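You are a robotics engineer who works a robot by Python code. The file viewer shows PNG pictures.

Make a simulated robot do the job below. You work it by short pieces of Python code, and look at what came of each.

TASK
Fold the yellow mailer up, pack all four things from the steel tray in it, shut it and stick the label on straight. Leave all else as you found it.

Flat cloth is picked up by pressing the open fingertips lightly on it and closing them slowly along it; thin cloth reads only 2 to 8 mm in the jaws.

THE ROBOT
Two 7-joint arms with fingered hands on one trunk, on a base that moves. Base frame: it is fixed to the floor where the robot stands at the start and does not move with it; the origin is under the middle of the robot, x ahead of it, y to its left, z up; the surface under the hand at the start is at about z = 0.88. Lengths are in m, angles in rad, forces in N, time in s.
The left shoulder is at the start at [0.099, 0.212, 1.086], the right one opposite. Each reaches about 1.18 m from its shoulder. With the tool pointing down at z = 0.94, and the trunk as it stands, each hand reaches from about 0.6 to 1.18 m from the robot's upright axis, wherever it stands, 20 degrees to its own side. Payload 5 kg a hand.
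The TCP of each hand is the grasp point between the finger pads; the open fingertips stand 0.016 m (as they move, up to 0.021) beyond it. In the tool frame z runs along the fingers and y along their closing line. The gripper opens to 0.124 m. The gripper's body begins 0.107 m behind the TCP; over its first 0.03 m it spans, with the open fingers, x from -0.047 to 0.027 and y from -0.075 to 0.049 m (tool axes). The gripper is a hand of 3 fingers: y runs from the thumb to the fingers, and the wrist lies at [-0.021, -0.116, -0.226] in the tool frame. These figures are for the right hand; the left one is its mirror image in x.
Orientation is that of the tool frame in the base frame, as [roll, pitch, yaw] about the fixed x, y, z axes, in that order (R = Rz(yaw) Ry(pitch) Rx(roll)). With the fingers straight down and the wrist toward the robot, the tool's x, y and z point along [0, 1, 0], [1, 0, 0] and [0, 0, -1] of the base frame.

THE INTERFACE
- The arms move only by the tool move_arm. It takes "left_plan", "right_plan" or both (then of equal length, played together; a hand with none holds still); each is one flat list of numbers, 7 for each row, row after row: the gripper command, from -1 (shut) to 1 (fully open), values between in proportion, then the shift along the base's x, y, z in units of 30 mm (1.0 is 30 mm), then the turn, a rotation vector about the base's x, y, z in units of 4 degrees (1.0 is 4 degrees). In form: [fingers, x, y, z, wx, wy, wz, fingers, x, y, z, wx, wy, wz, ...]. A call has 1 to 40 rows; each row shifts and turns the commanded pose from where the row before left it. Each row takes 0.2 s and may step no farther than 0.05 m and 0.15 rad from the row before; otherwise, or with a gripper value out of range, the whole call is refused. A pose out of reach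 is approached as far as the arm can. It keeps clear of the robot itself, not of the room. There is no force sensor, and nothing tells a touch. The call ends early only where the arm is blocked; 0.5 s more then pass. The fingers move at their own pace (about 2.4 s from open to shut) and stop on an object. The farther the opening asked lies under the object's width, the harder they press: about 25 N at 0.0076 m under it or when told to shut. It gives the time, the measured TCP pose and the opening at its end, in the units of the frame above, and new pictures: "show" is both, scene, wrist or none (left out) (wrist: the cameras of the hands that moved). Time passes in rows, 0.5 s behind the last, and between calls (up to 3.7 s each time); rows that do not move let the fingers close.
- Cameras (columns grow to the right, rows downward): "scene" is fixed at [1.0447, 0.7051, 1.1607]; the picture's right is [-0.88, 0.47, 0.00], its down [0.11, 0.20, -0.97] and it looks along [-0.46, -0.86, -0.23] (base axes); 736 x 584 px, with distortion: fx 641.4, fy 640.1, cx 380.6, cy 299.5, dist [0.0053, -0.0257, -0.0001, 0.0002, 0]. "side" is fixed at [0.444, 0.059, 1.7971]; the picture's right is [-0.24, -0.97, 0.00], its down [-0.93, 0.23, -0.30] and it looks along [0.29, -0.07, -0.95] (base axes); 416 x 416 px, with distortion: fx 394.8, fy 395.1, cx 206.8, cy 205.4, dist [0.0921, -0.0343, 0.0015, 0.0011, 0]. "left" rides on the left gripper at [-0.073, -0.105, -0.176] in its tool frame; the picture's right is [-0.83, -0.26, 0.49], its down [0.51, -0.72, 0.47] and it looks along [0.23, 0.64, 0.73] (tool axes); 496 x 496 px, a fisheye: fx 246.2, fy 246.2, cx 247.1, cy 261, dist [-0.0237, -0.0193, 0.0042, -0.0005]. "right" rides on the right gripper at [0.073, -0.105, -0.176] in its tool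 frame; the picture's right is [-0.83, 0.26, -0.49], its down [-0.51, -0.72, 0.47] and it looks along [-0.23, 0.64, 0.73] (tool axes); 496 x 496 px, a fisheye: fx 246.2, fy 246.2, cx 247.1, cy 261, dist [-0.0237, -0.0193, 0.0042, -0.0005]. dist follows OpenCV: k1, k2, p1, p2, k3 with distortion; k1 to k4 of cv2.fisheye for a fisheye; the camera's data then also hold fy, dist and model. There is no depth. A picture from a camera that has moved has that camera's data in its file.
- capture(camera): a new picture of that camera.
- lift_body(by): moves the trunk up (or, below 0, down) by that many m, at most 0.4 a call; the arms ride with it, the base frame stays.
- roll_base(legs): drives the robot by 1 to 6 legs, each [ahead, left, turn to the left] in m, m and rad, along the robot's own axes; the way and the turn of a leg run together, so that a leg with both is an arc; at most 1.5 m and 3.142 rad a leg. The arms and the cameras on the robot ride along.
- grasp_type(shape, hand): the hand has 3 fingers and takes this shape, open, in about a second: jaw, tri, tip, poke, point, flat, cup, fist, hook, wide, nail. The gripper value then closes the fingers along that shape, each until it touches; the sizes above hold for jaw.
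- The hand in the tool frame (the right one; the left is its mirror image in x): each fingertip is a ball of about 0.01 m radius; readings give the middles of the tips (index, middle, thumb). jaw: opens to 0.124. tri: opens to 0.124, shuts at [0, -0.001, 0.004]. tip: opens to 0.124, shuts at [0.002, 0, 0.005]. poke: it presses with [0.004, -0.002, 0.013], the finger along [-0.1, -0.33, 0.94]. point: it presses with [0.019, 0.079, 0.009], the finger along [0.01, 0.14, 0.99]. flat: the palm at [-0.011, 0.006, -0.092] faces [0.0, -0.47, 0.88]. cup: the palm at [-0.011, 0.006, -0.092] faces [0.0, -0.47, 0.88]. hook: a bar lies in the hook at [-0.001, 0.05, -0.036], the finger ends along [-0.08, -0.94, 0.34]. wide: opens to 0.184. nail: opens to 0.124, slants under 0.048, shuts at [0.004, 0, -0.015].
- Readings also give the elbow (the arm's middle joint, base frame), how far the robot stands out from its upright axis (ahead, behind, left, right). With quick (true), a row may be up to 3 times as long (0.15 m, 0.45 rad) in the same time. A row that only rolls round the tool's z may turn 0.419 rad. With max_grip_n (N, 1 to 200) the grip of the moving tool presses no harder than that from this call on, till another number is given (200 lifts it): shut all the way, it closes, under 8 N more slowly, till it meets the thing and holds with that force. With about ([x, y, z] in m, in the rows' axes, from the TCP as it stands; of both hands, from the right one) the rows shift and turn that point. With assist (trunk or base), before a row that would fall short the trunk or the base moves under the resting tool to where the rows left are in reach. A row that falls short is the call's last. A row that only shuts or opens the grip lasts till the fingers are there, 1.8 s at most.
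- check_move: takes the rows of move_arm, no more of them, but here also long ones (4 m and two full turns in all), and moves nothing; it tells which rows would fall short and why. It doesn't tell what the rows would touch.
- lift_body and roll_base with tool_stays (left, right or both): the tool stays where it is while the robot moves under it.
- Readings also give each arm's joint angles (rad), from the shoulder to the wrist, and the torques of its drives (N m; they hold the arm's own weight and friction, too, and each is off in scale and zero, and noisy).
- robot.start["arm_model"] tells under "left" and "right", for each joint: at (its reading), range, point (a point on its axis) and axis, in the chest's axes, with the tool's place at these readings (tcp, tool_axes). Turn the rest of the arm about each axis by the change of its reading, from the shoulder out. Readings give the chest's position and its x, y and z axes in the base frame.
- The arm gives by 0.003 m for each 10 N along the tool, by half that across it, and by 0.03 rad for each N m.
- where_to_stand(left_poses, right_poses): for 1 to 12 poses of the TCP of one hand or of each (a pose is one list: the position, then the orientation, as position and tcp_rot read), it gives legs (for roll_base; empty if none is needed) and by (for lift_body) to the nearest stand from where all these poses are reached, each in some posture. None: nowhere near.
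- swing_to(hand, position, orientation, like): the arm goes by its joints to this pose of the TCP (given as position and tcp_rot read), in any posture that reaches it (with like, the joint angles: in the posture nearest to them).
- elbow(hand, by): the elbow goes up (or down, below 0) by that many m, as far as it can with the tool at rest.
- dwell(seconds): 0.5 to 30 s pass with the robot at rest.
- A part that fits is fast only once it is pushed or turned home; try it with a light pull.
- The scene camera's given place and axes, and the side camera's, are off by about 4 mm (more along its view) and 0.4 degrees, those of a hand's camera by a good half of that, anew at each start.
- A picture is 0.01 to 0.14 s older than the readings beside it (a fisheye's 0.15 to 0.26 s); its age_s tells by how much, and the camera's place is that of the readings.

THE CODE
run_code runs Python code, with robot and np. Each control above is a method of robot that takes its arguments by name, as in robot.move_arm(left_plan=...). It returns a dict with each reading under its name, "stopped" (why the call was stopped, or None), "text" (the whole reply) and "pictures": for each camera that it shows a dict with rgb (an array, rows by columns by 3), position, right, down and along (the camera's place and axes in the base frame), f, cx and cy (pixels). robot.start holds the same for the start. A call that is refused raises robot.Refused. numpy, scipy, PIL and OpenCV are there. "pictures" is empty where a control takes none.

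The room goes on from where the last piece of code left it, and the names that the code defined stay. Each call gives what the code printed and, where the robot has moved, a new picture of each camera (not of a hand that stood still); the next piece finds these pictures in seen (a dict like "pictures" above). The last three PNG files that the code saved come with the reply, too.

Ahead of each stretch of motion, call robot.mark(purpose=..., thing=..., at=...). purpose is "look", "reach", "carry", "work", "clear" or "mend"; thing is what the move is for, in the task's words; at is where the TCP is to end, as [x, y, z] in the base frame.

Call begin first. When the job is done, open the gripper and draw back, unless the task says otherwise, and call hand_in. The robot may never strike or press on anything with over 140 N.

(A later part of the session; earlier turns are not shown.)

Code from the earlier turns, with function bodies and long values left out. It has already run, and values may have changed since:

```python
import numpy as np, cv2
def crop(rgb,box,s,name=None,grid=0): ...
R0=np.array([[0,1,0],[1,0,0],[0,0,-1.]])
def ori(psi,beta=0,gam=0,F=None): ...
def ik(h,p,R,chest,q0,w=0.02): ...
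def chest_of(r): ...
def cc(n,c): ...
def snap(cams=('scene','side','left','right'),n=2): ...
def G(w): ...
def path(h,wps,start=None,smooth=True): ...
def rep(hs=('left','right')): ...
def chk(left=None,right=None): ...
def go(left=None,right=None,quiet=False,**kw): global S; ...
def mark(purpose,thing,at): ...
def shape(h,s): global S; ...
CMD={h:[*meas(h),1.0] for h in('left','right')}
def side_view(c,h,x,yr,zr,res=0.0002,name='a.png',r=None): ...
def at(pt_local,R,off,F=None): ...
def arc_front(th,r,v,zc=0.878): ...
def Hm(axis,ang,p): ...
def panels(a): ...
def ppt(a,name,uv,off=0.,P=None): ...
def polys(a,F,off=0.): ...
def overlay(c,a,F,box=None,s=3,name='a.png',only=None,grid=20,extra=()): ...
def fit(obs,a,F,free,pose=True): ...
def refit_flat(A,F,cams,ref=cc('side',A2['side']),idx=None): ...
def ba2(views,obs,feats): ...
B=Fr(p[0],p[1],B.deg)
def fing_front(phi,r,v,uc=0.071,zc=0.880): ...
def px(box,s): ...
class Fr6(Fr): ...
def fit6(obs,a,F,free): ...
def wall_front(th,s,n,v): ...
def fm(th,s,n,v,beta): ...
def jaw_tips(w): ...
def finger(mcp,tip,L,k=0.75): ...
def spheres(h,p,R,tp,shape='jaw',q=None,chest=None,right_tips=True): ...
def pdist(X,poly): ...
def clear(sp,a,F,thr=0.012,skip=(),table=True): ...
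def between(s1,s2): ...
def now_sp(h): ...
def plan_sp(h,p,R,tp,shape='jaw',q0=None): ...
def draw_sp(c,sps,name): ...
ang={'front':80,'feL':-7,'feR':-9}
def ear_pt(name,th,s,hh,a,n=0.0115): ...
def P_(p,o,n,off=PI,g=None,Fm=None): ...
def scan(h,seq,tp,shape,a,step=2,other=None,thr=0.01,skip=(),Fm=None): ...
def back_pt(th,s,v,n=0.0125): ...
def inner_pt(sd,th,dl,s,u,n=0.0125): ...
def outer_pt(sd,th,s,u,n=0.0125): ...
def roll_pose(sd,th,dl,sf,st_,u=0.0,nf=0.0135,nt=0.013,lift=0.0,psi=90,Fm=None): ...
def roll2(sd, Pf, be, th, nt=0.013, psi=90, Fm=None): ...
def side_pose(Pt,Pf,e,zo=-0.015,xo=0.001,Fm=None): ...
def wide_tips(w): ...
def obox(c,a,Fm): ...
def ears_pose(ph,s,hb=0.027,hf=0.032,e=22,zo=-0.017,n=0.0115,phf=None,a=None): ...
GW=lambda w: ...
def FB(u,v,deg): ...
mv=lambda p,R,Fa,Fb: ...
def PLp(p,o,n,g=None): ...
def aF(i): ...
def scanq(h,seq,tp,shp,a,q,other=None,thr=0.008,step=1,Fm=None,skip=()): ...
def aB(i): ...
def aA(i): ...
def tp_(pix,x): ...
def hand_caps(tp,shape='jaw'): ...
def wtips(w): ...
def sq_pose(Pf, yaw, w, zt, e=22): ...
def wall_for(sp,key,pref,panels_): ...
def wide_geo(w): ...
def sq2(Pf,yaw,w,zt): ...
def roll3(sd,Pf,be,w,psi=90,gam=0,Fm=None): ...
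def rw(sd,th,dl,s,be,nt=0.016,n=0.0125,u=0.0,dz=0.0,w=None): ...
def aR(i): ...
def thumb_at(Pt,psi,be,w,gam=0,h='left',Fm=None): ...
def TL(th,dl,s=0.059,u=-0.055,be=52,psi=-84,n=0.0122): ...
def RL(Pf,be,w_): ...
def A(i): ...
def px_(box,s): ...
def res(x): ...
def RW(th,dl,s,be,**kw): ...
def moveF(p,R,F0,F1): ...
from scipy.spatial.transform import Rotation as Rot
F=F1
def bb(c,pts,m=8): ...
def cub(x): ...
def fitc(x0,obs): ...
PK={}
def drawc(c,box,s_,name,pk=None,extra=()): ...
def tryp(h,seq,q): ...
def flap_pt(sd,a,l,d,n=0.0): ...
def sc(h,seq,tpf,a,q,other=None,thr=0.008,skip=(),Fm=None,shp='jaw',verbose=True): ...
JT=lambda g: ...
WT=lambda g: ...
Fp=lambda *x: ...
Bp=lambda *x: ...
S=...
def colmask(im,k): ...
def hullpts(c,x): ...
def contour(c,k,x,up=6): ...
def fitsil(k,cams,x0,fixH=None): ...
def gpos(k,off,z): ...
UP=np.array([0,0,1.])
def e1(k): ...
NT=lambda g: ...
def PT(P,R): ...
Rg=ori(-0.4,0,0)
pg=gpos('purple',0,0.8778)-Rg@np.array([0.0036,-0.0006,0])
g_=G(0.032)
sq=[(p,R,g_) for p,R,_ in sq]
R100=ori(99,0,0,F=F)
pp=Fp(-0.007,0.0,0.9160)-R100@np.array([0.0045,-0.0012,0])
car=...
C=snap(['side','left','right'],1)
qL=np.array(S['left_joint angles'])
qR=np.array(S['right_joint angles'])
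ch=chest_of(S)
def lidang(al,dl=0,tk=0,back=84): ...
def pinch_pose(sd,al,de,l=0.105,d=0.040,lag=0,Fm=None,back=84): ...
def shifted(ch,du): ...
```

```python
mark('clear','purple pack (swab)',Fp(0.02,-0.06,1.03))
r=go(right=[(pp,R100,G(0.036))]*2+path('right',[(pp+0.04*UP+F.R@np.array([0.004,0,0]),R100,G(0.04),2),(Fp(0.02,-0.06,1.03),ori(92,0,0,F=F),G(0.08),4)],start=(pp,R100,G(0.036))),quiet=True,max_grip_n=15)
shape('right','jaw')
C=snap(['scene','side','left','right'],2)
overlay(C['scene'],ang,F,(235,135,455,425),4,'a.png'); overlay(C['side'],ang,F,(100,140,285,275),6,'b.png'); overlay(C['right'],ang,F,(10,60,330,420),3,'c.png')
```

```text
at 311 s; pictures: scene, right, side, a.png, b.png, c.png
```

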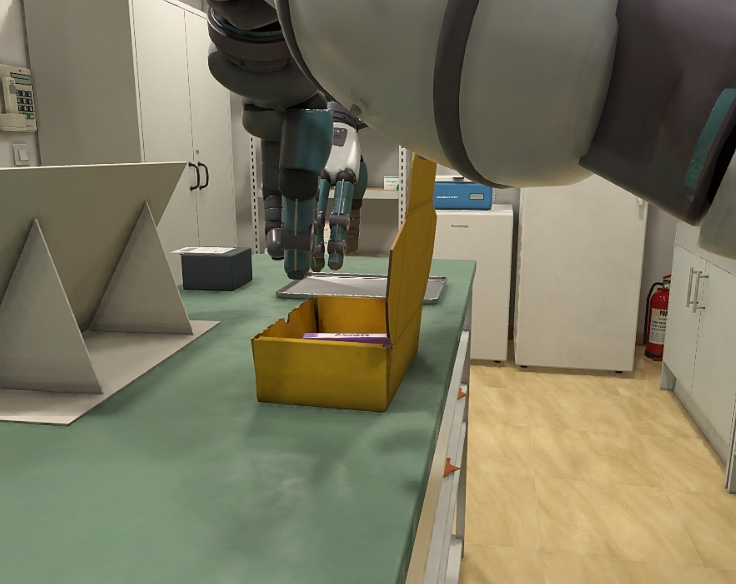

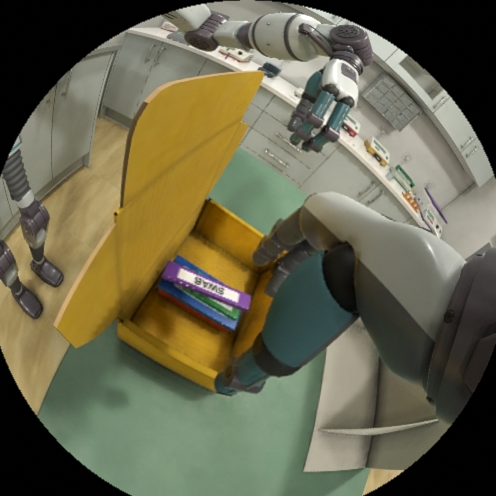

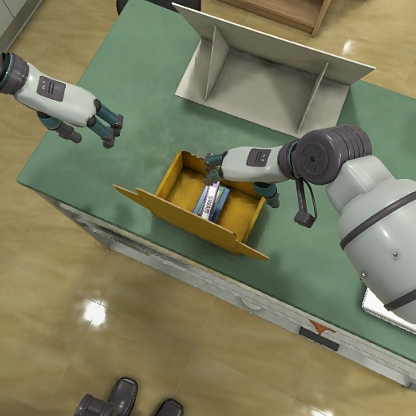

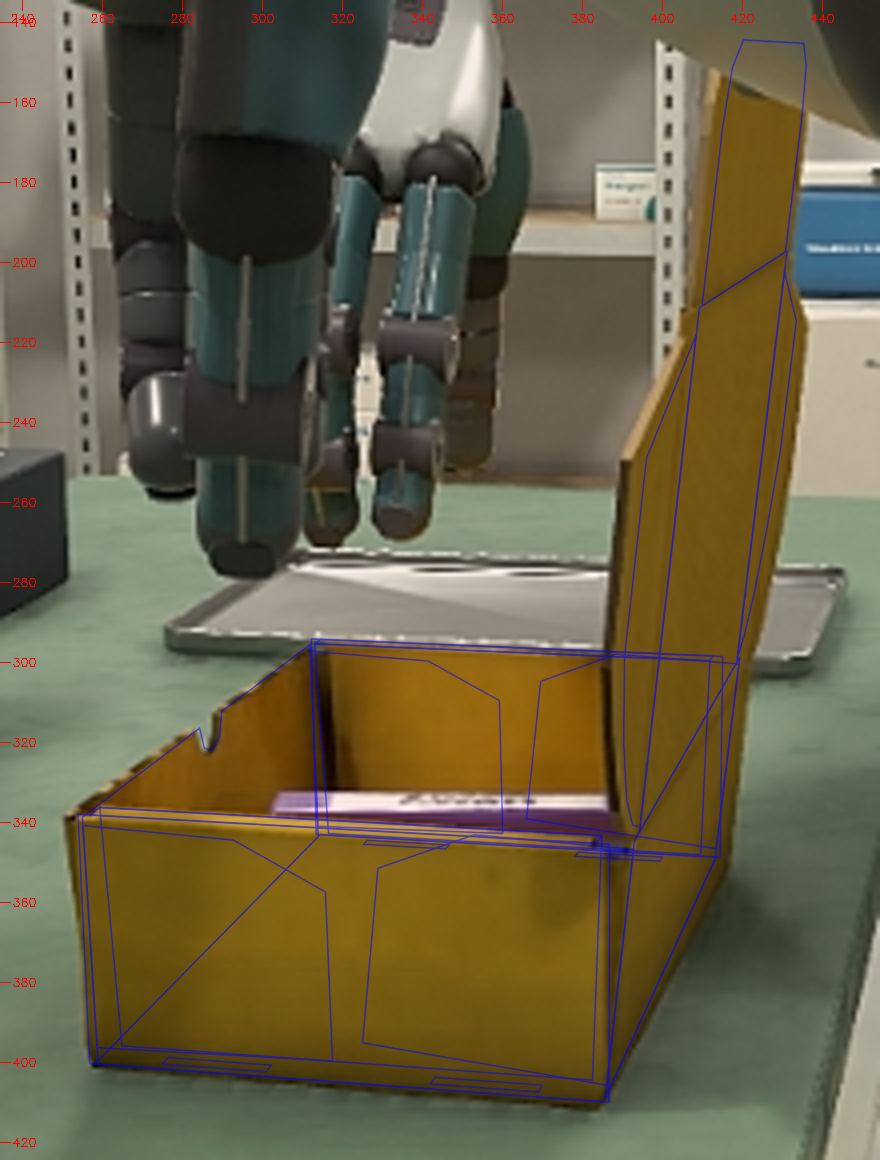

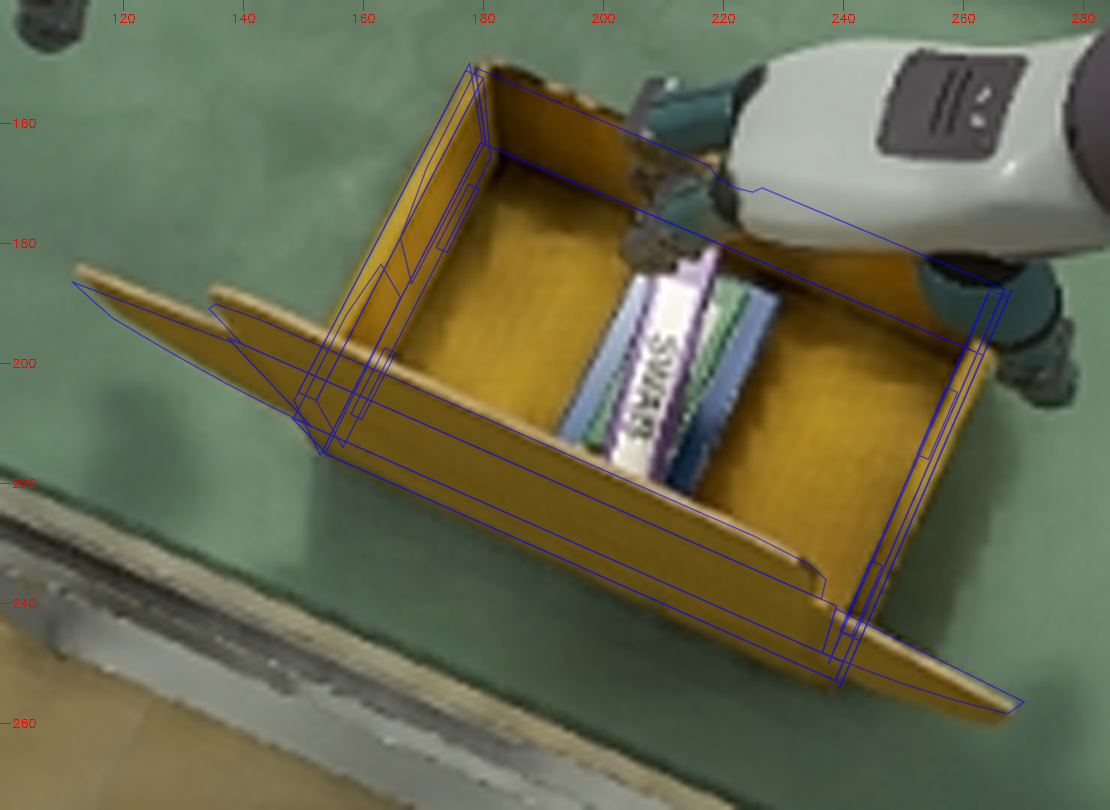

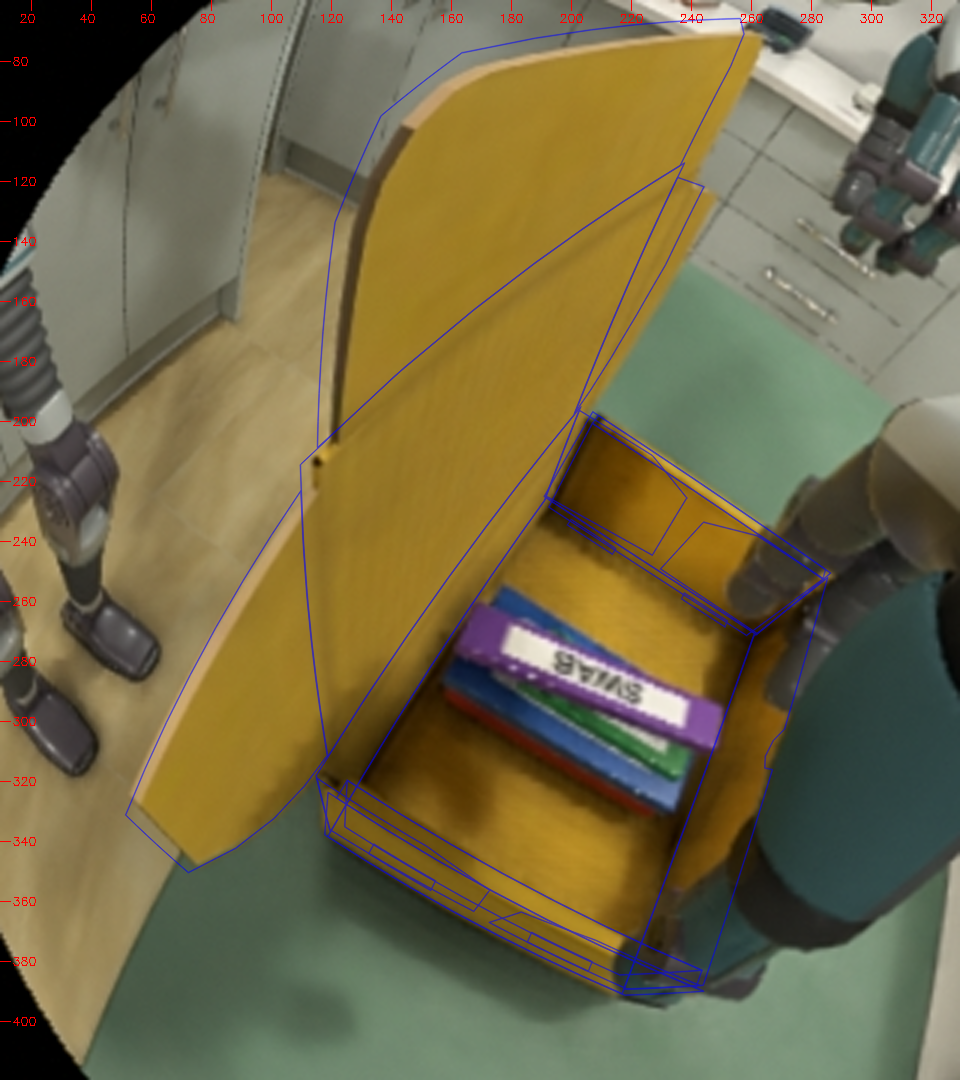

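```python
s=px((235,135),4); d=px((100,140),6); rr=px((10,60),3)
obs=[(C['scene'],'base',(0.0755,0.1145),s(92,1063)),(C['scene'],'base',(-0.0755,0.1145),s(602,1104)),(C['scene'],'front',(0.147,0.111),s(69,818)),(C['scene'],'dL',(-0.263,0.167),s(627,461)),(C['scene'],'dR',(-0.263,-0.167),s(803,320)),
     (C['side'],'dL',(-0.263,0.167),d(77,269)),(C['side'],'dR',(-0.263,-0.167),d(1013,708)),(C['side'],'front',(0.147,0.111),d(484,62)),
     (C['right'],'dR',(-0.263,-0.167),rr(135,800)),(C['right'],'dR',(-0.214,-0.167),rr(197,865)),(C['right'],'lid',(-0.293,-0.103),rr(318,457)),(C['right'],'dL',(-0.263,0.167),rr(713,198))]
a2,F2=fit(obs,ang,F,['back','front'])
overlay(C['scene'],a2,F2,(235,135,455,425),4,'a.png'); overlay(C['left'],a2,F2,(220,60,360,310),4,'b.png'); overlay(C['right'],a2,F2,(10,60,330,420),3,'c.png')
```

```text
res [-1.7  0.5  0.4  0.7 -0.  -0.3 -0.7 -0.8 -2.2  0.1 -1.  -0.6  0.5 -1.9 -1.  -0.5 -0.6  0.9 -2.  -1.2 -0.5  0.3  0.3 -2.8]
{'back': np.float64(85.0), 'front': np.float64(86.6)} pose in B [0.0191 0.0016 0.    ] -0.77
at 311 s; pictures: a.png, b.png, c.png
```

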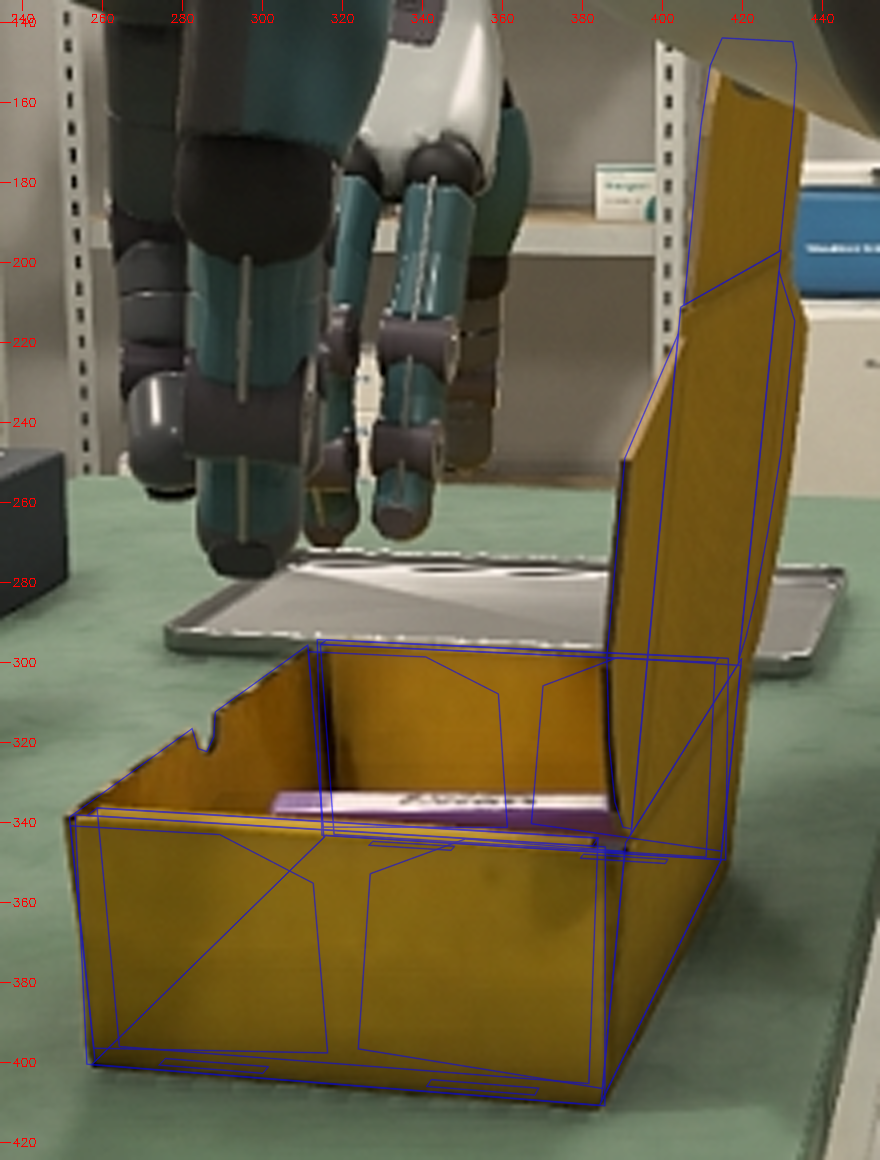

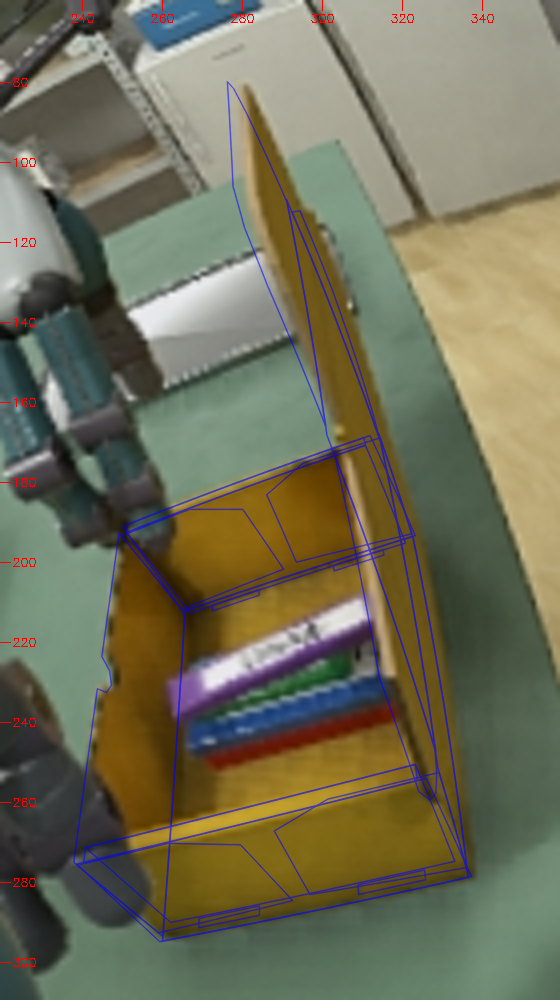

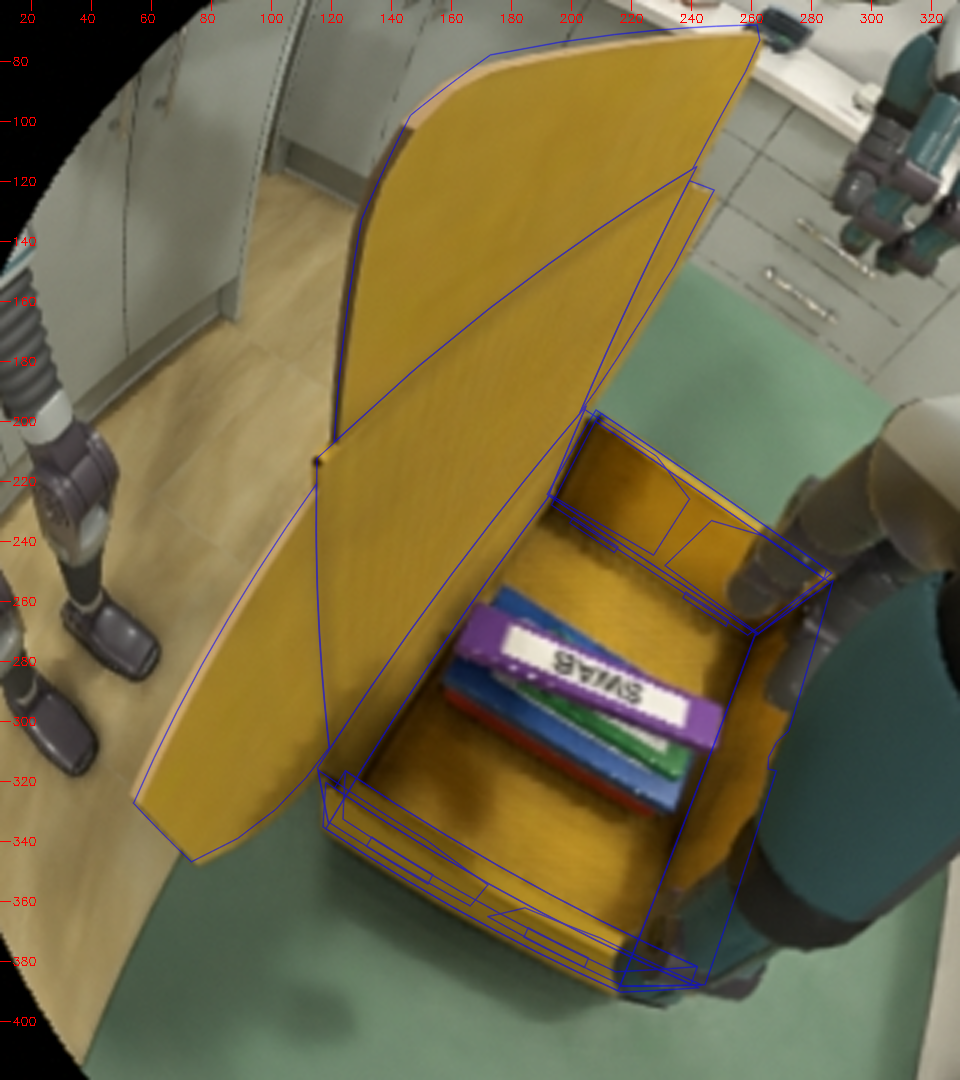

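```python
F=FB(0.0193,0.001,-0.7); ang.update(back=84.6,front=87,lid=0); BK=84.6; A0_=180-BK
def PP(sd,al,de,l=0.101,d=0.040): return pinch_pose(sd,al,de,l=l,d=d,back=BK)
wq=0.032
apR=path('right',[(Fp(0.01,-0.135,1.10),ori(66,0,0,F=F),G(wq),5),(Fp(-0.05,-0.172,1.135),ori(26,2,0,F=F),G(wq),6),(*PP('R',A0_,0,l=0.160,d=0.043),G(wq),5),(*PP('R',A0_,0),G(wq),4)])
apR=[(p,R,G(wq)) for p,R,g in apR]
apL=path('left',[(Fp(-0.035,0.225,1.11),ori(-48,4,0,F=F),None,5),(Fp(-0.07,0.18,1.135),ori(-20,4,0,F=F),GW(wq),6),(*PP('L',A0_,0,l=0.160,d=0.043),GW(wq),5),(*PP('L',A0_,0),GW(wq),4)])
qL=np.array(S['left_joint angles']); qR=np.array(S['right_joint angles'])
def both(sl,sr,a,qL,qR,tl=WT,tr_=JT,thr=0.010,skip=()):
    for i,(l_,r_) in enumerate(zip(sl,sr)):
        aa=a(i) if callable(a) else a
        s1,qL=plan_sp('left',l_[0],l_[1],tl(l_[2]),'jaw',qL); s2,qR=plan_sp('right',r_[0],r_[1],tr_(r_[2]),'jaw',qR)
        c1=clear(s1,aa,F,thr=thr,skip=skip); c2=clear(s2,aa,F,thr=thr,skip=skip); b=between(s1,s2)
        if c1 or c2 or b[2]<30: print(i,'L',c1,'R',c2,b if b[2]<30 else '')
    print(qL.round(2),qR.round(2)); return qL,qR
q1,q2=both(apL,apR,ang,qL,qR)
des=[3,8,15,23,31,39,47,55,63,71,79,86,91,94,95]
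als=[93,88,81,74,67,60,54,48,44,41,40]
stt=[(A0_,d_) for d_ in des]+[(a_,95) for a_ in als]
fL=[(*PP('L',*x),-1) for x in stt]; fR=[(*PP('R',*x),-1) for x in stt]
q1,q2=both(fL,fR,lambda i:lidang(*stt[i],back=BK),q1,q2,thr=0.007,skip=('dL','dR'))
print(chk(left=apL+fL,right=apR+fR)['text'][:30])
```

```text
[ 1.19  0.91 -1.01  2.36  0.6  -1.59  1.17] [ 1.87  0.97 -1.78  2.38  0.7  -1.38  1.57]
[ 1.63  0.34 -1.71  0.73  2.55 -1.8  -1.  ] [ 1.62  0.4  -1.67  0.81  2.54 -1.75 -0.95]
check: every row is in reach
left fingertips at the last pose, as now bent (base frame): [[0.769, 0.033, 0.998], [0.78, 0.021, 0.979], [0.818, 0.075, 0.988]]
right fingertips at the last pose, as now bent (base frame): [[0.705, -0.044, 1.001], [0.716, -0.054, 0.982], [0.627, -0.163, 0.987]]
every row is in reach
left fin
at 311 s; pictures: scene, side
```

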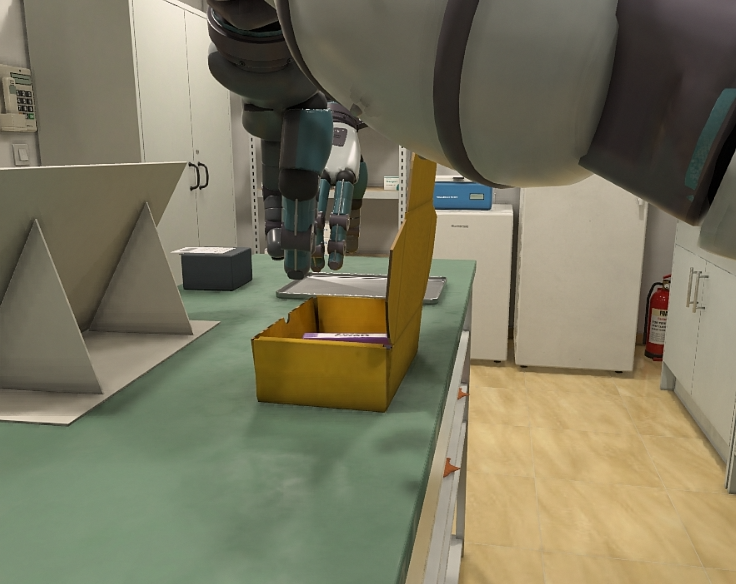

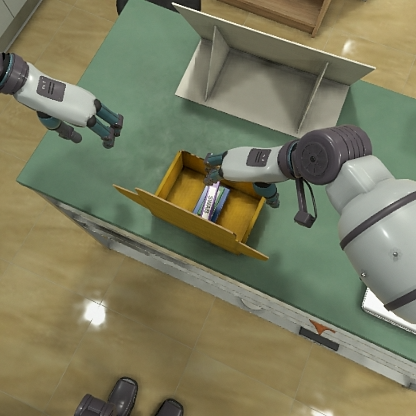

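```python
mark('reach','side flaps of the mailer lid',apR[-1][0])
r=go(left=apL,right=apR,max_grip_n=15)
C=snap(['scene','side','left','right'],1)
overlay(C['left'],ang,F,(120,150,400,430),3.5,'a.png',only=('lid','dL','dR','tuck','back')); overlay(C['right'],ang,F,(100,150,380,430),3.5,'b.png',only=('lid','dL','dR','tuck','back')); overlay(C['scene'],ang,F,(235,135,475,425),4,'c.png',only=('lid','dL','dR','tuck','back'))
```

```text
t 315.7
left tcp [-0.0723  0.1445  1.0595] err mm [-2.4 -0.6 -1.2] rot [-0.1  0.  -0.3] w 0.0296 wide
   tips [[-0.0458, 0.1348, 1.0567], [-0.0469, 0.1602, 1.0567], [-0.0989, 0.1447, 1.0525]] tool [[-0.0092, 0.0263, 0.0053], [0.0162, 0.0248, 0.0051], [-0.0002, -0.0271, 0.0045]]
   q [0.963, 0.787, -0.742, 2.365, 0.529, -1.698, 0.993] tq [27.05, 13.96, 14.82, 6.78, -1.41, 1.31, 0.22]
right tcp [-0.0736 -0.1426  1.0606] err mm [-0.2 -1.8 -0.1] rot [ 0.2 -0.2  0.1] w 0.0307 jaw
   tips [[-0.0479, -0.1355, 1.0589], [-0.047, -0.1579, 1.058], [-0.1006, -0.1415, 1.0542]] tool [[0.0074, 0.0253, 0.0042], [-0.015, 0.0264, 0.0051], [0.0008, -0.0275, 0.0037]]
   q [1.92, 0.972, -1.838, 2.384, 0.696, -1.356, 1.597] tq [33.64, 0.78, 18.13, 2.64, -1.49, -0.44, 0.06]
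at 316 s; pictures: scene, right, left, side, a.png, b.png, c.png
```

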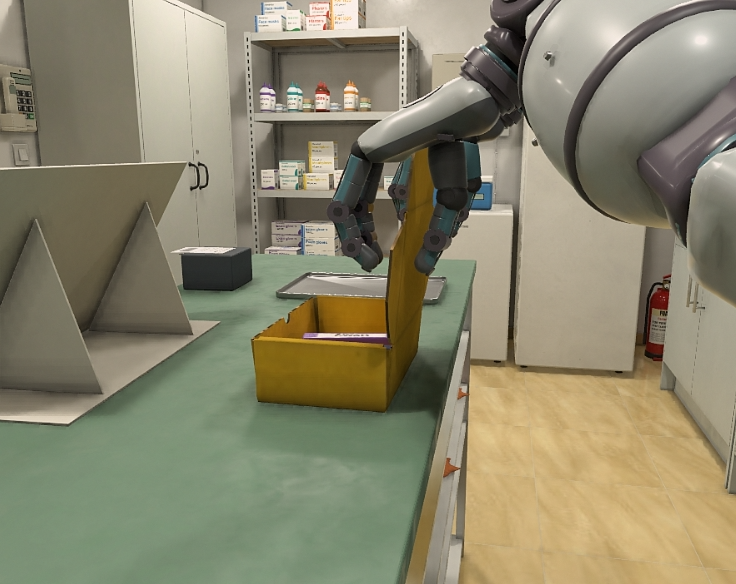

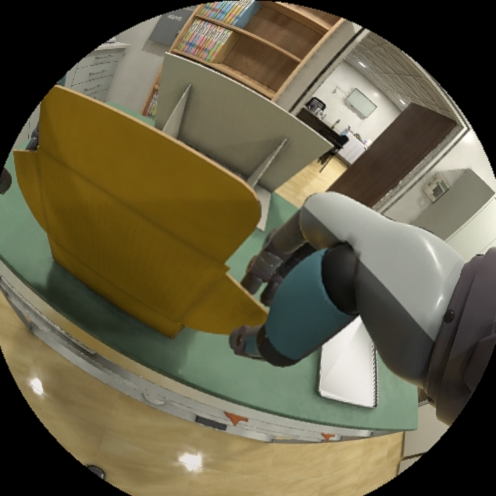

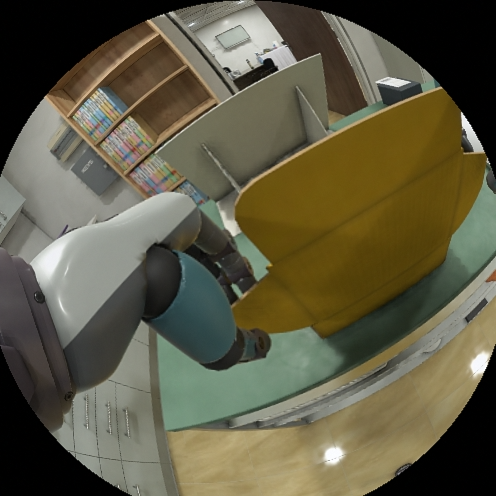

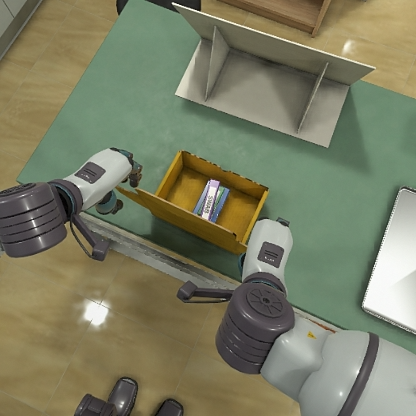

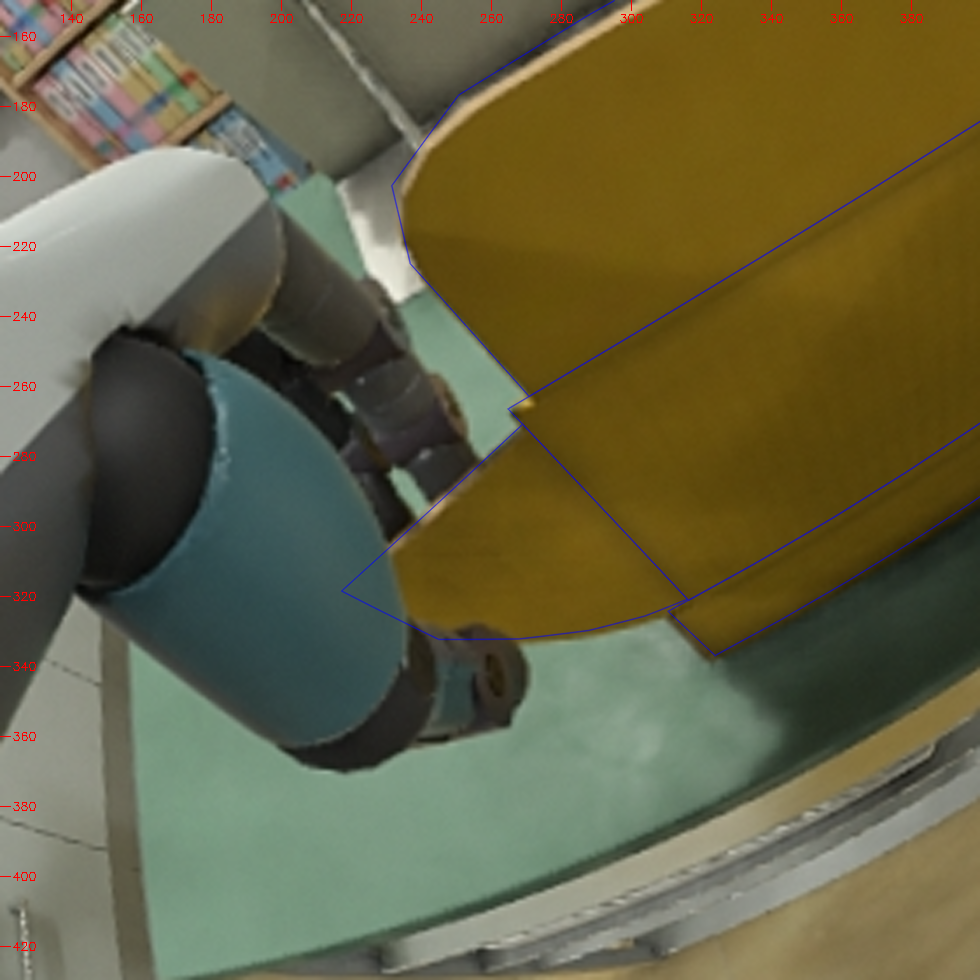

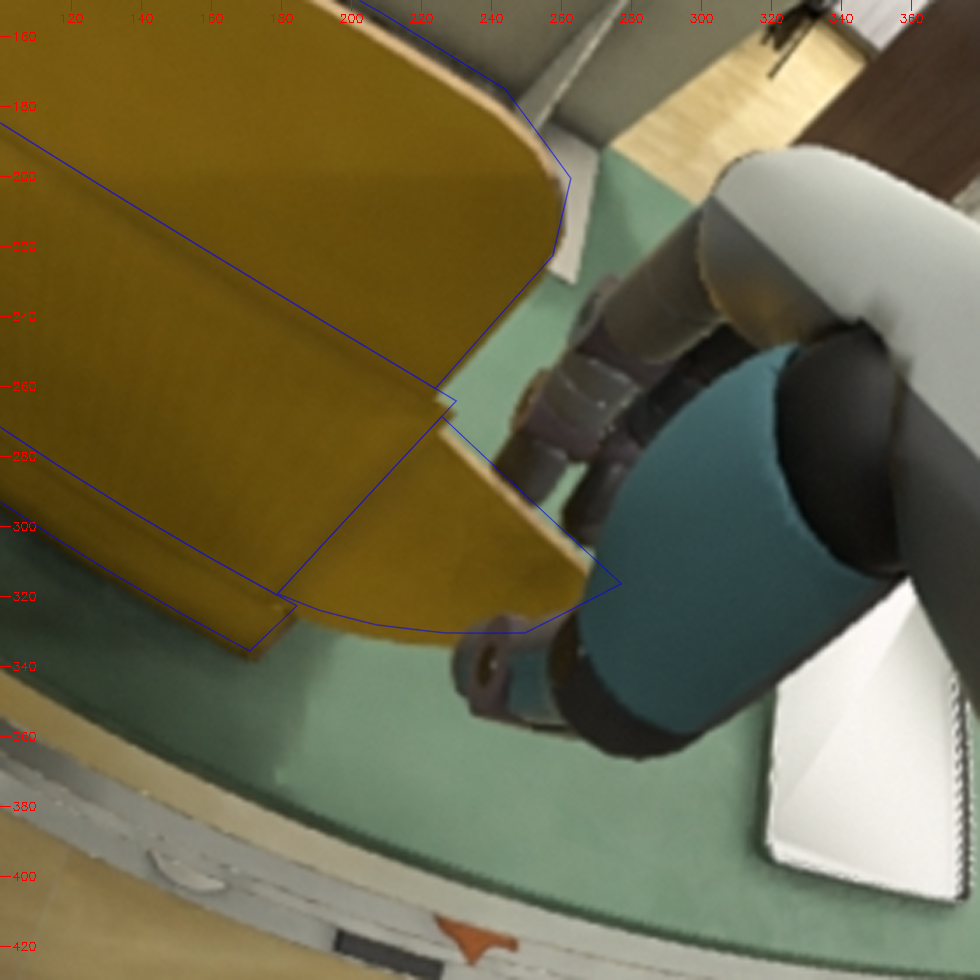

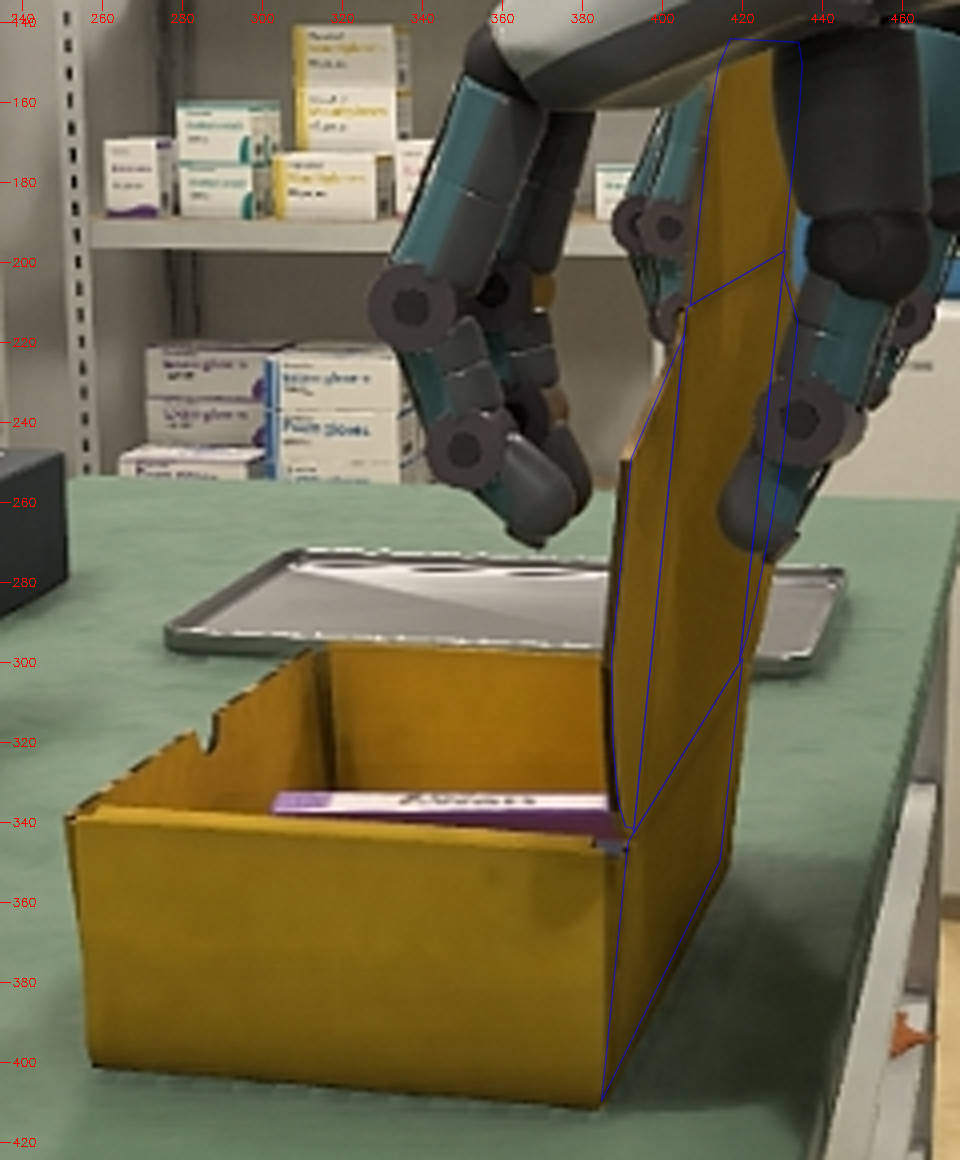

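```python
pl,Rl,_=CMD['left']; pr,Rr,_=CMD['right']
r=go(left=[(pl,Rl,-1)]*4,right=[(pr,Rr,-1)]*4,max_grip_n=15)
mark('work','side flaps of the mailer lid',fR[6][0])
r=go(left=fL[:7],right=fR[:7])
C=snap(['scene','side','left','right'],1); a=lidang(*stt[6],back=BK)
on=('lid','dL','dR','tuck','back','base')
overlay(C['left'],a,F,(120,100,400,400),3.5,'a.png',only=on); overlay(C['side'],a,F,(90,130,300,290),5,'b.png',only=on); overlay(C['scene'],a,F,(235,135,475,425),4,'c.png',only=on)
```

```text
t 317.8
left tcp [-0.0719  0.1443  1.0594] err mm [-2.  -0.8 -1.3] rot [-0.2  0.  -0.1] w 0.0004 wide
   tips [[-0.0653, 0.1352, 1.055], [-0.0642, 0.1593, 1.0567], [-0.0832, 0.1446, 1.0553]] tool [[-0.009, 0.0063, 0.005], [0.0151, 0.0072, 0.0033], [0.0002, -0.0116, 0.003]]
   q [0.962, 0.787, -0.74, 2.365, 0.527, -1.696, 0.995] tq [27.92, 13.38, 13.26, 7.08, -1.16, 1.17, 0.17]
right tcp [-0.0735 -0.1428  1.0602] err mm [-0.  -1.9 -0.5] rot [ 0.2 -0.3 -0.1] w 0.0006 jaw
   tips [[-0.0674, -0.1338, 1.0562], [-0.0653, -0.1584, 1.0567], [-0.0843, -0.1419, 1.0558]] tool [[0.0091, 0.0055, 0.0046], [-0.0155, 0.008, 0.0042], [0.0007, -0.0112, 0.0033]]
   q [1.92, 0.972, -1.838, 2.384, 0.695, -1.356, 1.599] tq [33.86, 1.25, 18.57, 2.47, -1.64, -0.41, 0.0]
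t 319.7
left tcp [-0.042   0.1321  1.0627] err mm [-1.   0.1 -0.8] rot [-0.  -0.1 -0.1] w 0.0 wide
   tips [[-0.0434, 0.1216, 1.0583], [-0.0264, 0.1374, 1.0604], [-0.049, 0.1397, 1.0591]] tool [[-0.0084, 0.0065, 0.0043], [0.0149, 0.0063, 0.0038], [-0.0003, -0.0106, 0.0029]]
   q [1.045, 0.881, -0.749, 2.162, 1.072, -1.255, 0.138] tq [29.33, 14.35, 16.15, 7.57, 0.01, 1.9, 0.36]
right tcp [-0.0441 -0.1287  1.0626] err mm [ 0.  -0.2 -0.9] rot [ 0.  -0.1  0. ] w 0.0005 jaw
   tips [[-0.0456, -0.1175, 1.0575], [-0.028, -0.1335, 1.0609], [-0.052, -0.1364, 1.0585]] tool [[0.0092, 0.0068, 0.0049], [-0.0148, 0.0076, 0.0032], [0.0007, -0.0112, 0.0033]]
   q [2.046, 1.033, -1.96, 2.194, 1.107, -0.719, 0.56] tq [34.97, -2.29, 19.72, 1.0, -0.35, 1.01, 0.04]
at 320 s; pictures: scene, right, left, side, a.png, b.png, c.png
```

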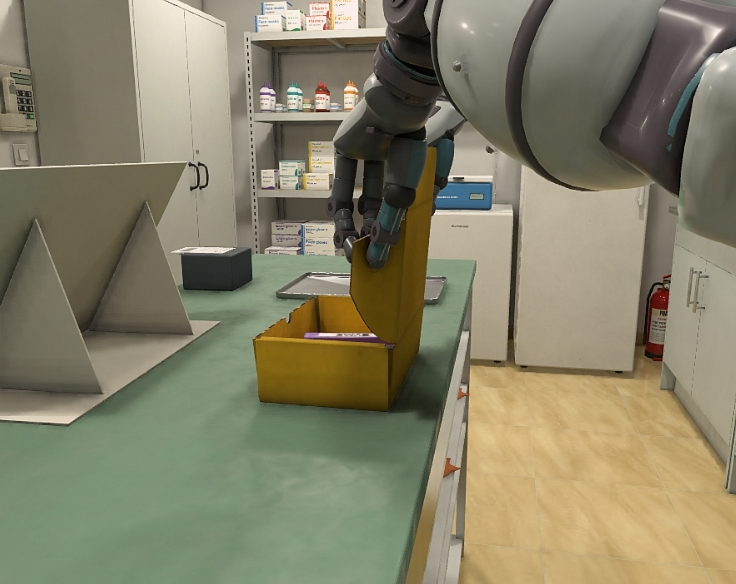

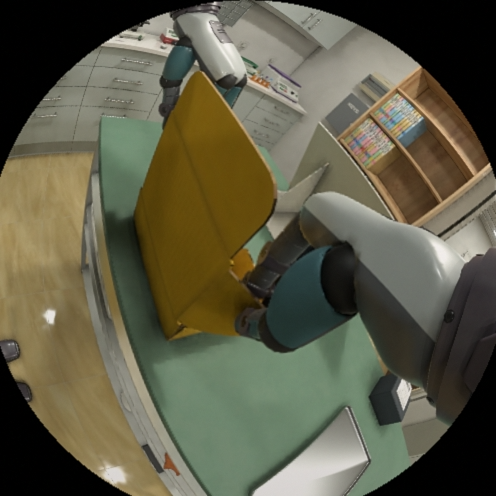

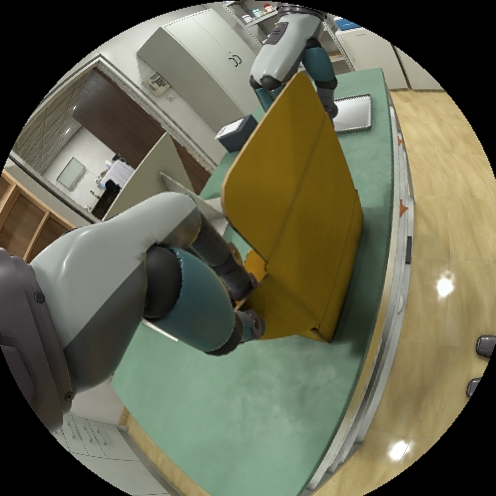

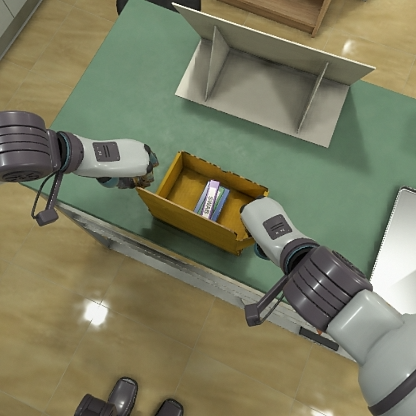

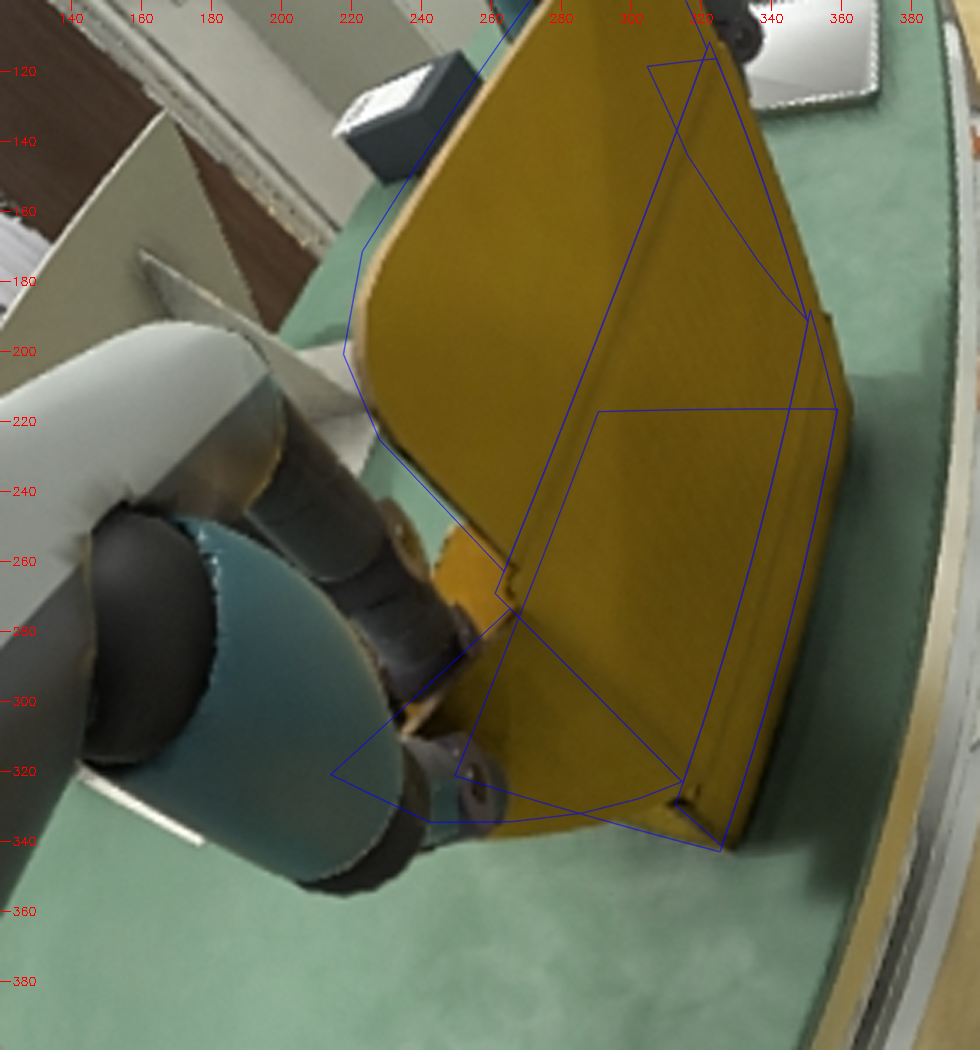

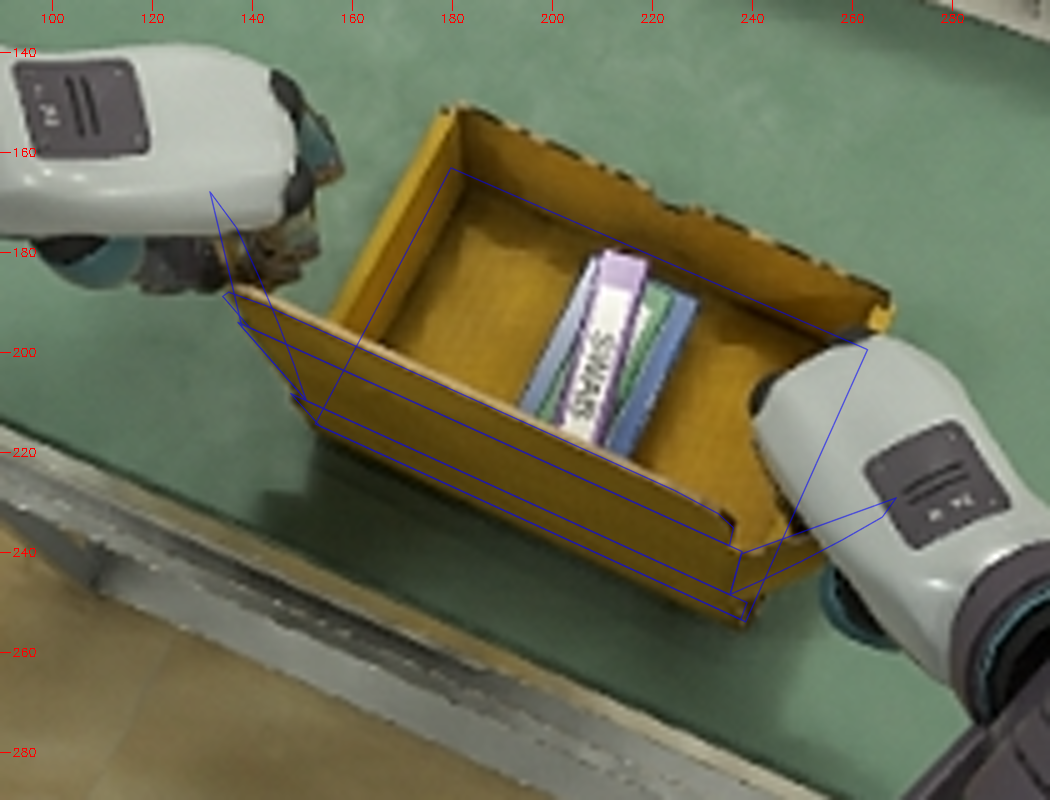

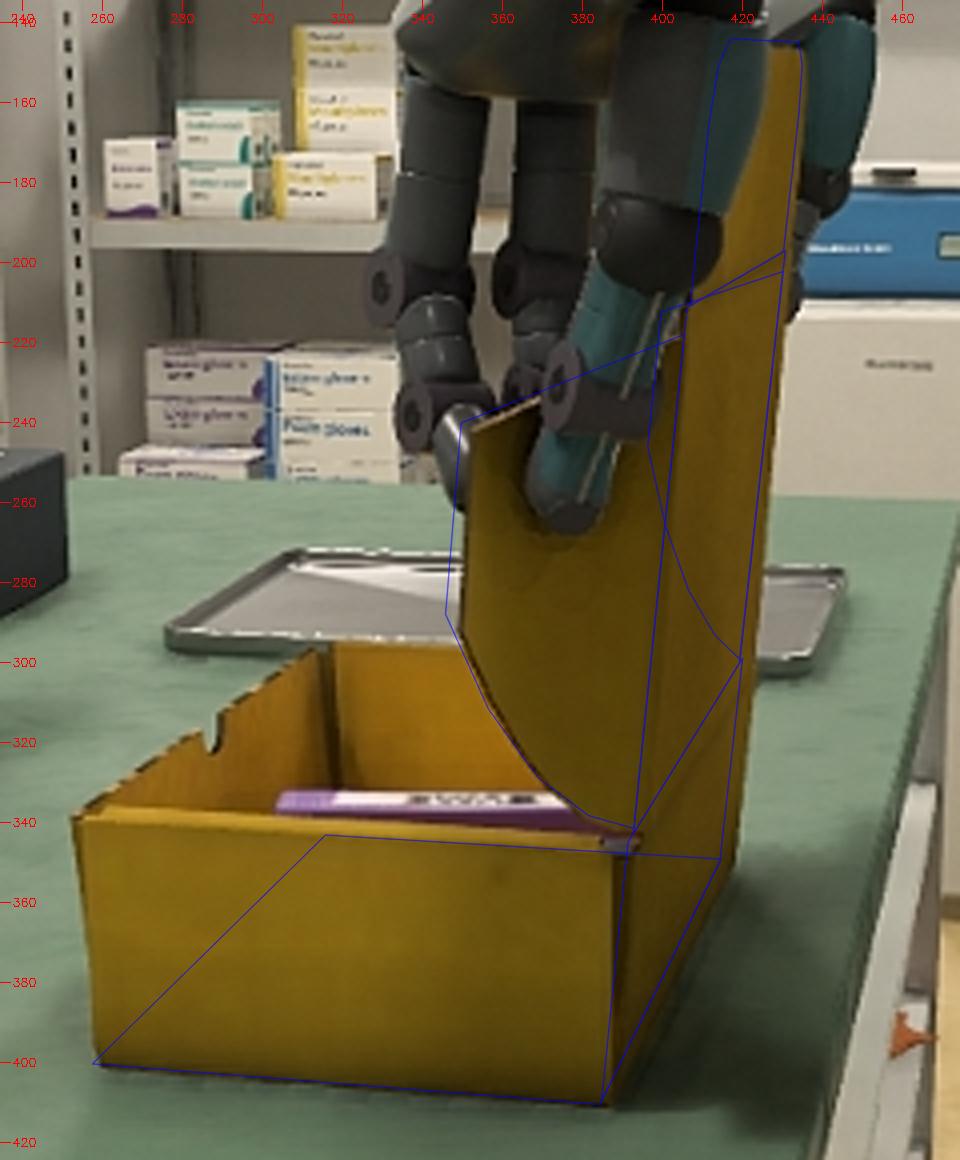

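```python
def PP2(sd,al,de):
    p,R=PP(sd,al,de); return p+R[:,1]*0.002*np.clip((de-47)/40,0,1),R
fL=[(*PP2('L',*x),-1) for x in stt]; fR=[(*PP2('R',*x),-1) for x in stt]
k=stt.index((74,95))
mark('work','side flaps of the mailer lid',fR[k][0])
r=go(left=fL[7:k+1],right=fR[7:k+1])
C=snap(['scene','side','left','right'],1); a=lidang(*stt[k],back=BK)
on=('lid','dL','dR','tuck','back','base','tL','tR')
overlay(C['left'],a,F,(180,200,400,420),5,'a.png',only=on); overlay(C['right'],a,F,(100,200,320,420),5,'b.png',only=on); overlay(C['scene'],a,F,(235,135,475,425),4,'c.png',only=on)
```

```text
t 322.7
left tcp [0.0071 0.0985 1.0484] err mm [ 0.6 -0.2  2.2] rot [0.  0.1 0.3] w 0.0 wide
   tips [[-0.0027, 0.0928, 1.0467], [0.0211, 0.0911, 1.0394], [0.007, 0.1091, 1.0454]] tool [[-0.0084, 0.0065, 0.0043], [0.0166, 0.0058, 0.0047], [-0.0003, -0.0106, 0.0029]]
   q [1.299, 0.588, -0.888, 1.508, 1.775, -1.637, -0.768] tq [38.52, 9.22, 13.65, 7.59, 1.05, 0.69, 0.17]
right tcp [ 0.0054 -0.0967  1.0464] err mm [ 1.3 -0.4  0.2] rot [ 0.1  0.2 -0.1] w 0.0008 jaw
   tips [[-0.0044, -0.0916, 1.0448], [0.0179, -0.0877, 1.0385], [0.0046, -0.1079, 1.0431]] tool [[0.0086, 0.0057, 0.0043], [-0.0148, 0.0079, 0.0042], [0.0007, -0.0112, 0.0033]]
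   q [1.883, 0.728, -1.813, 1.539, 2.339, -1.143, -0.97] tq [44.59, 1.09, 18.36, 1.34, 1.09, -0.79, -0.01]
at 323 s; pictures: scene, right, left, side, a.png, b.png, c.png
```

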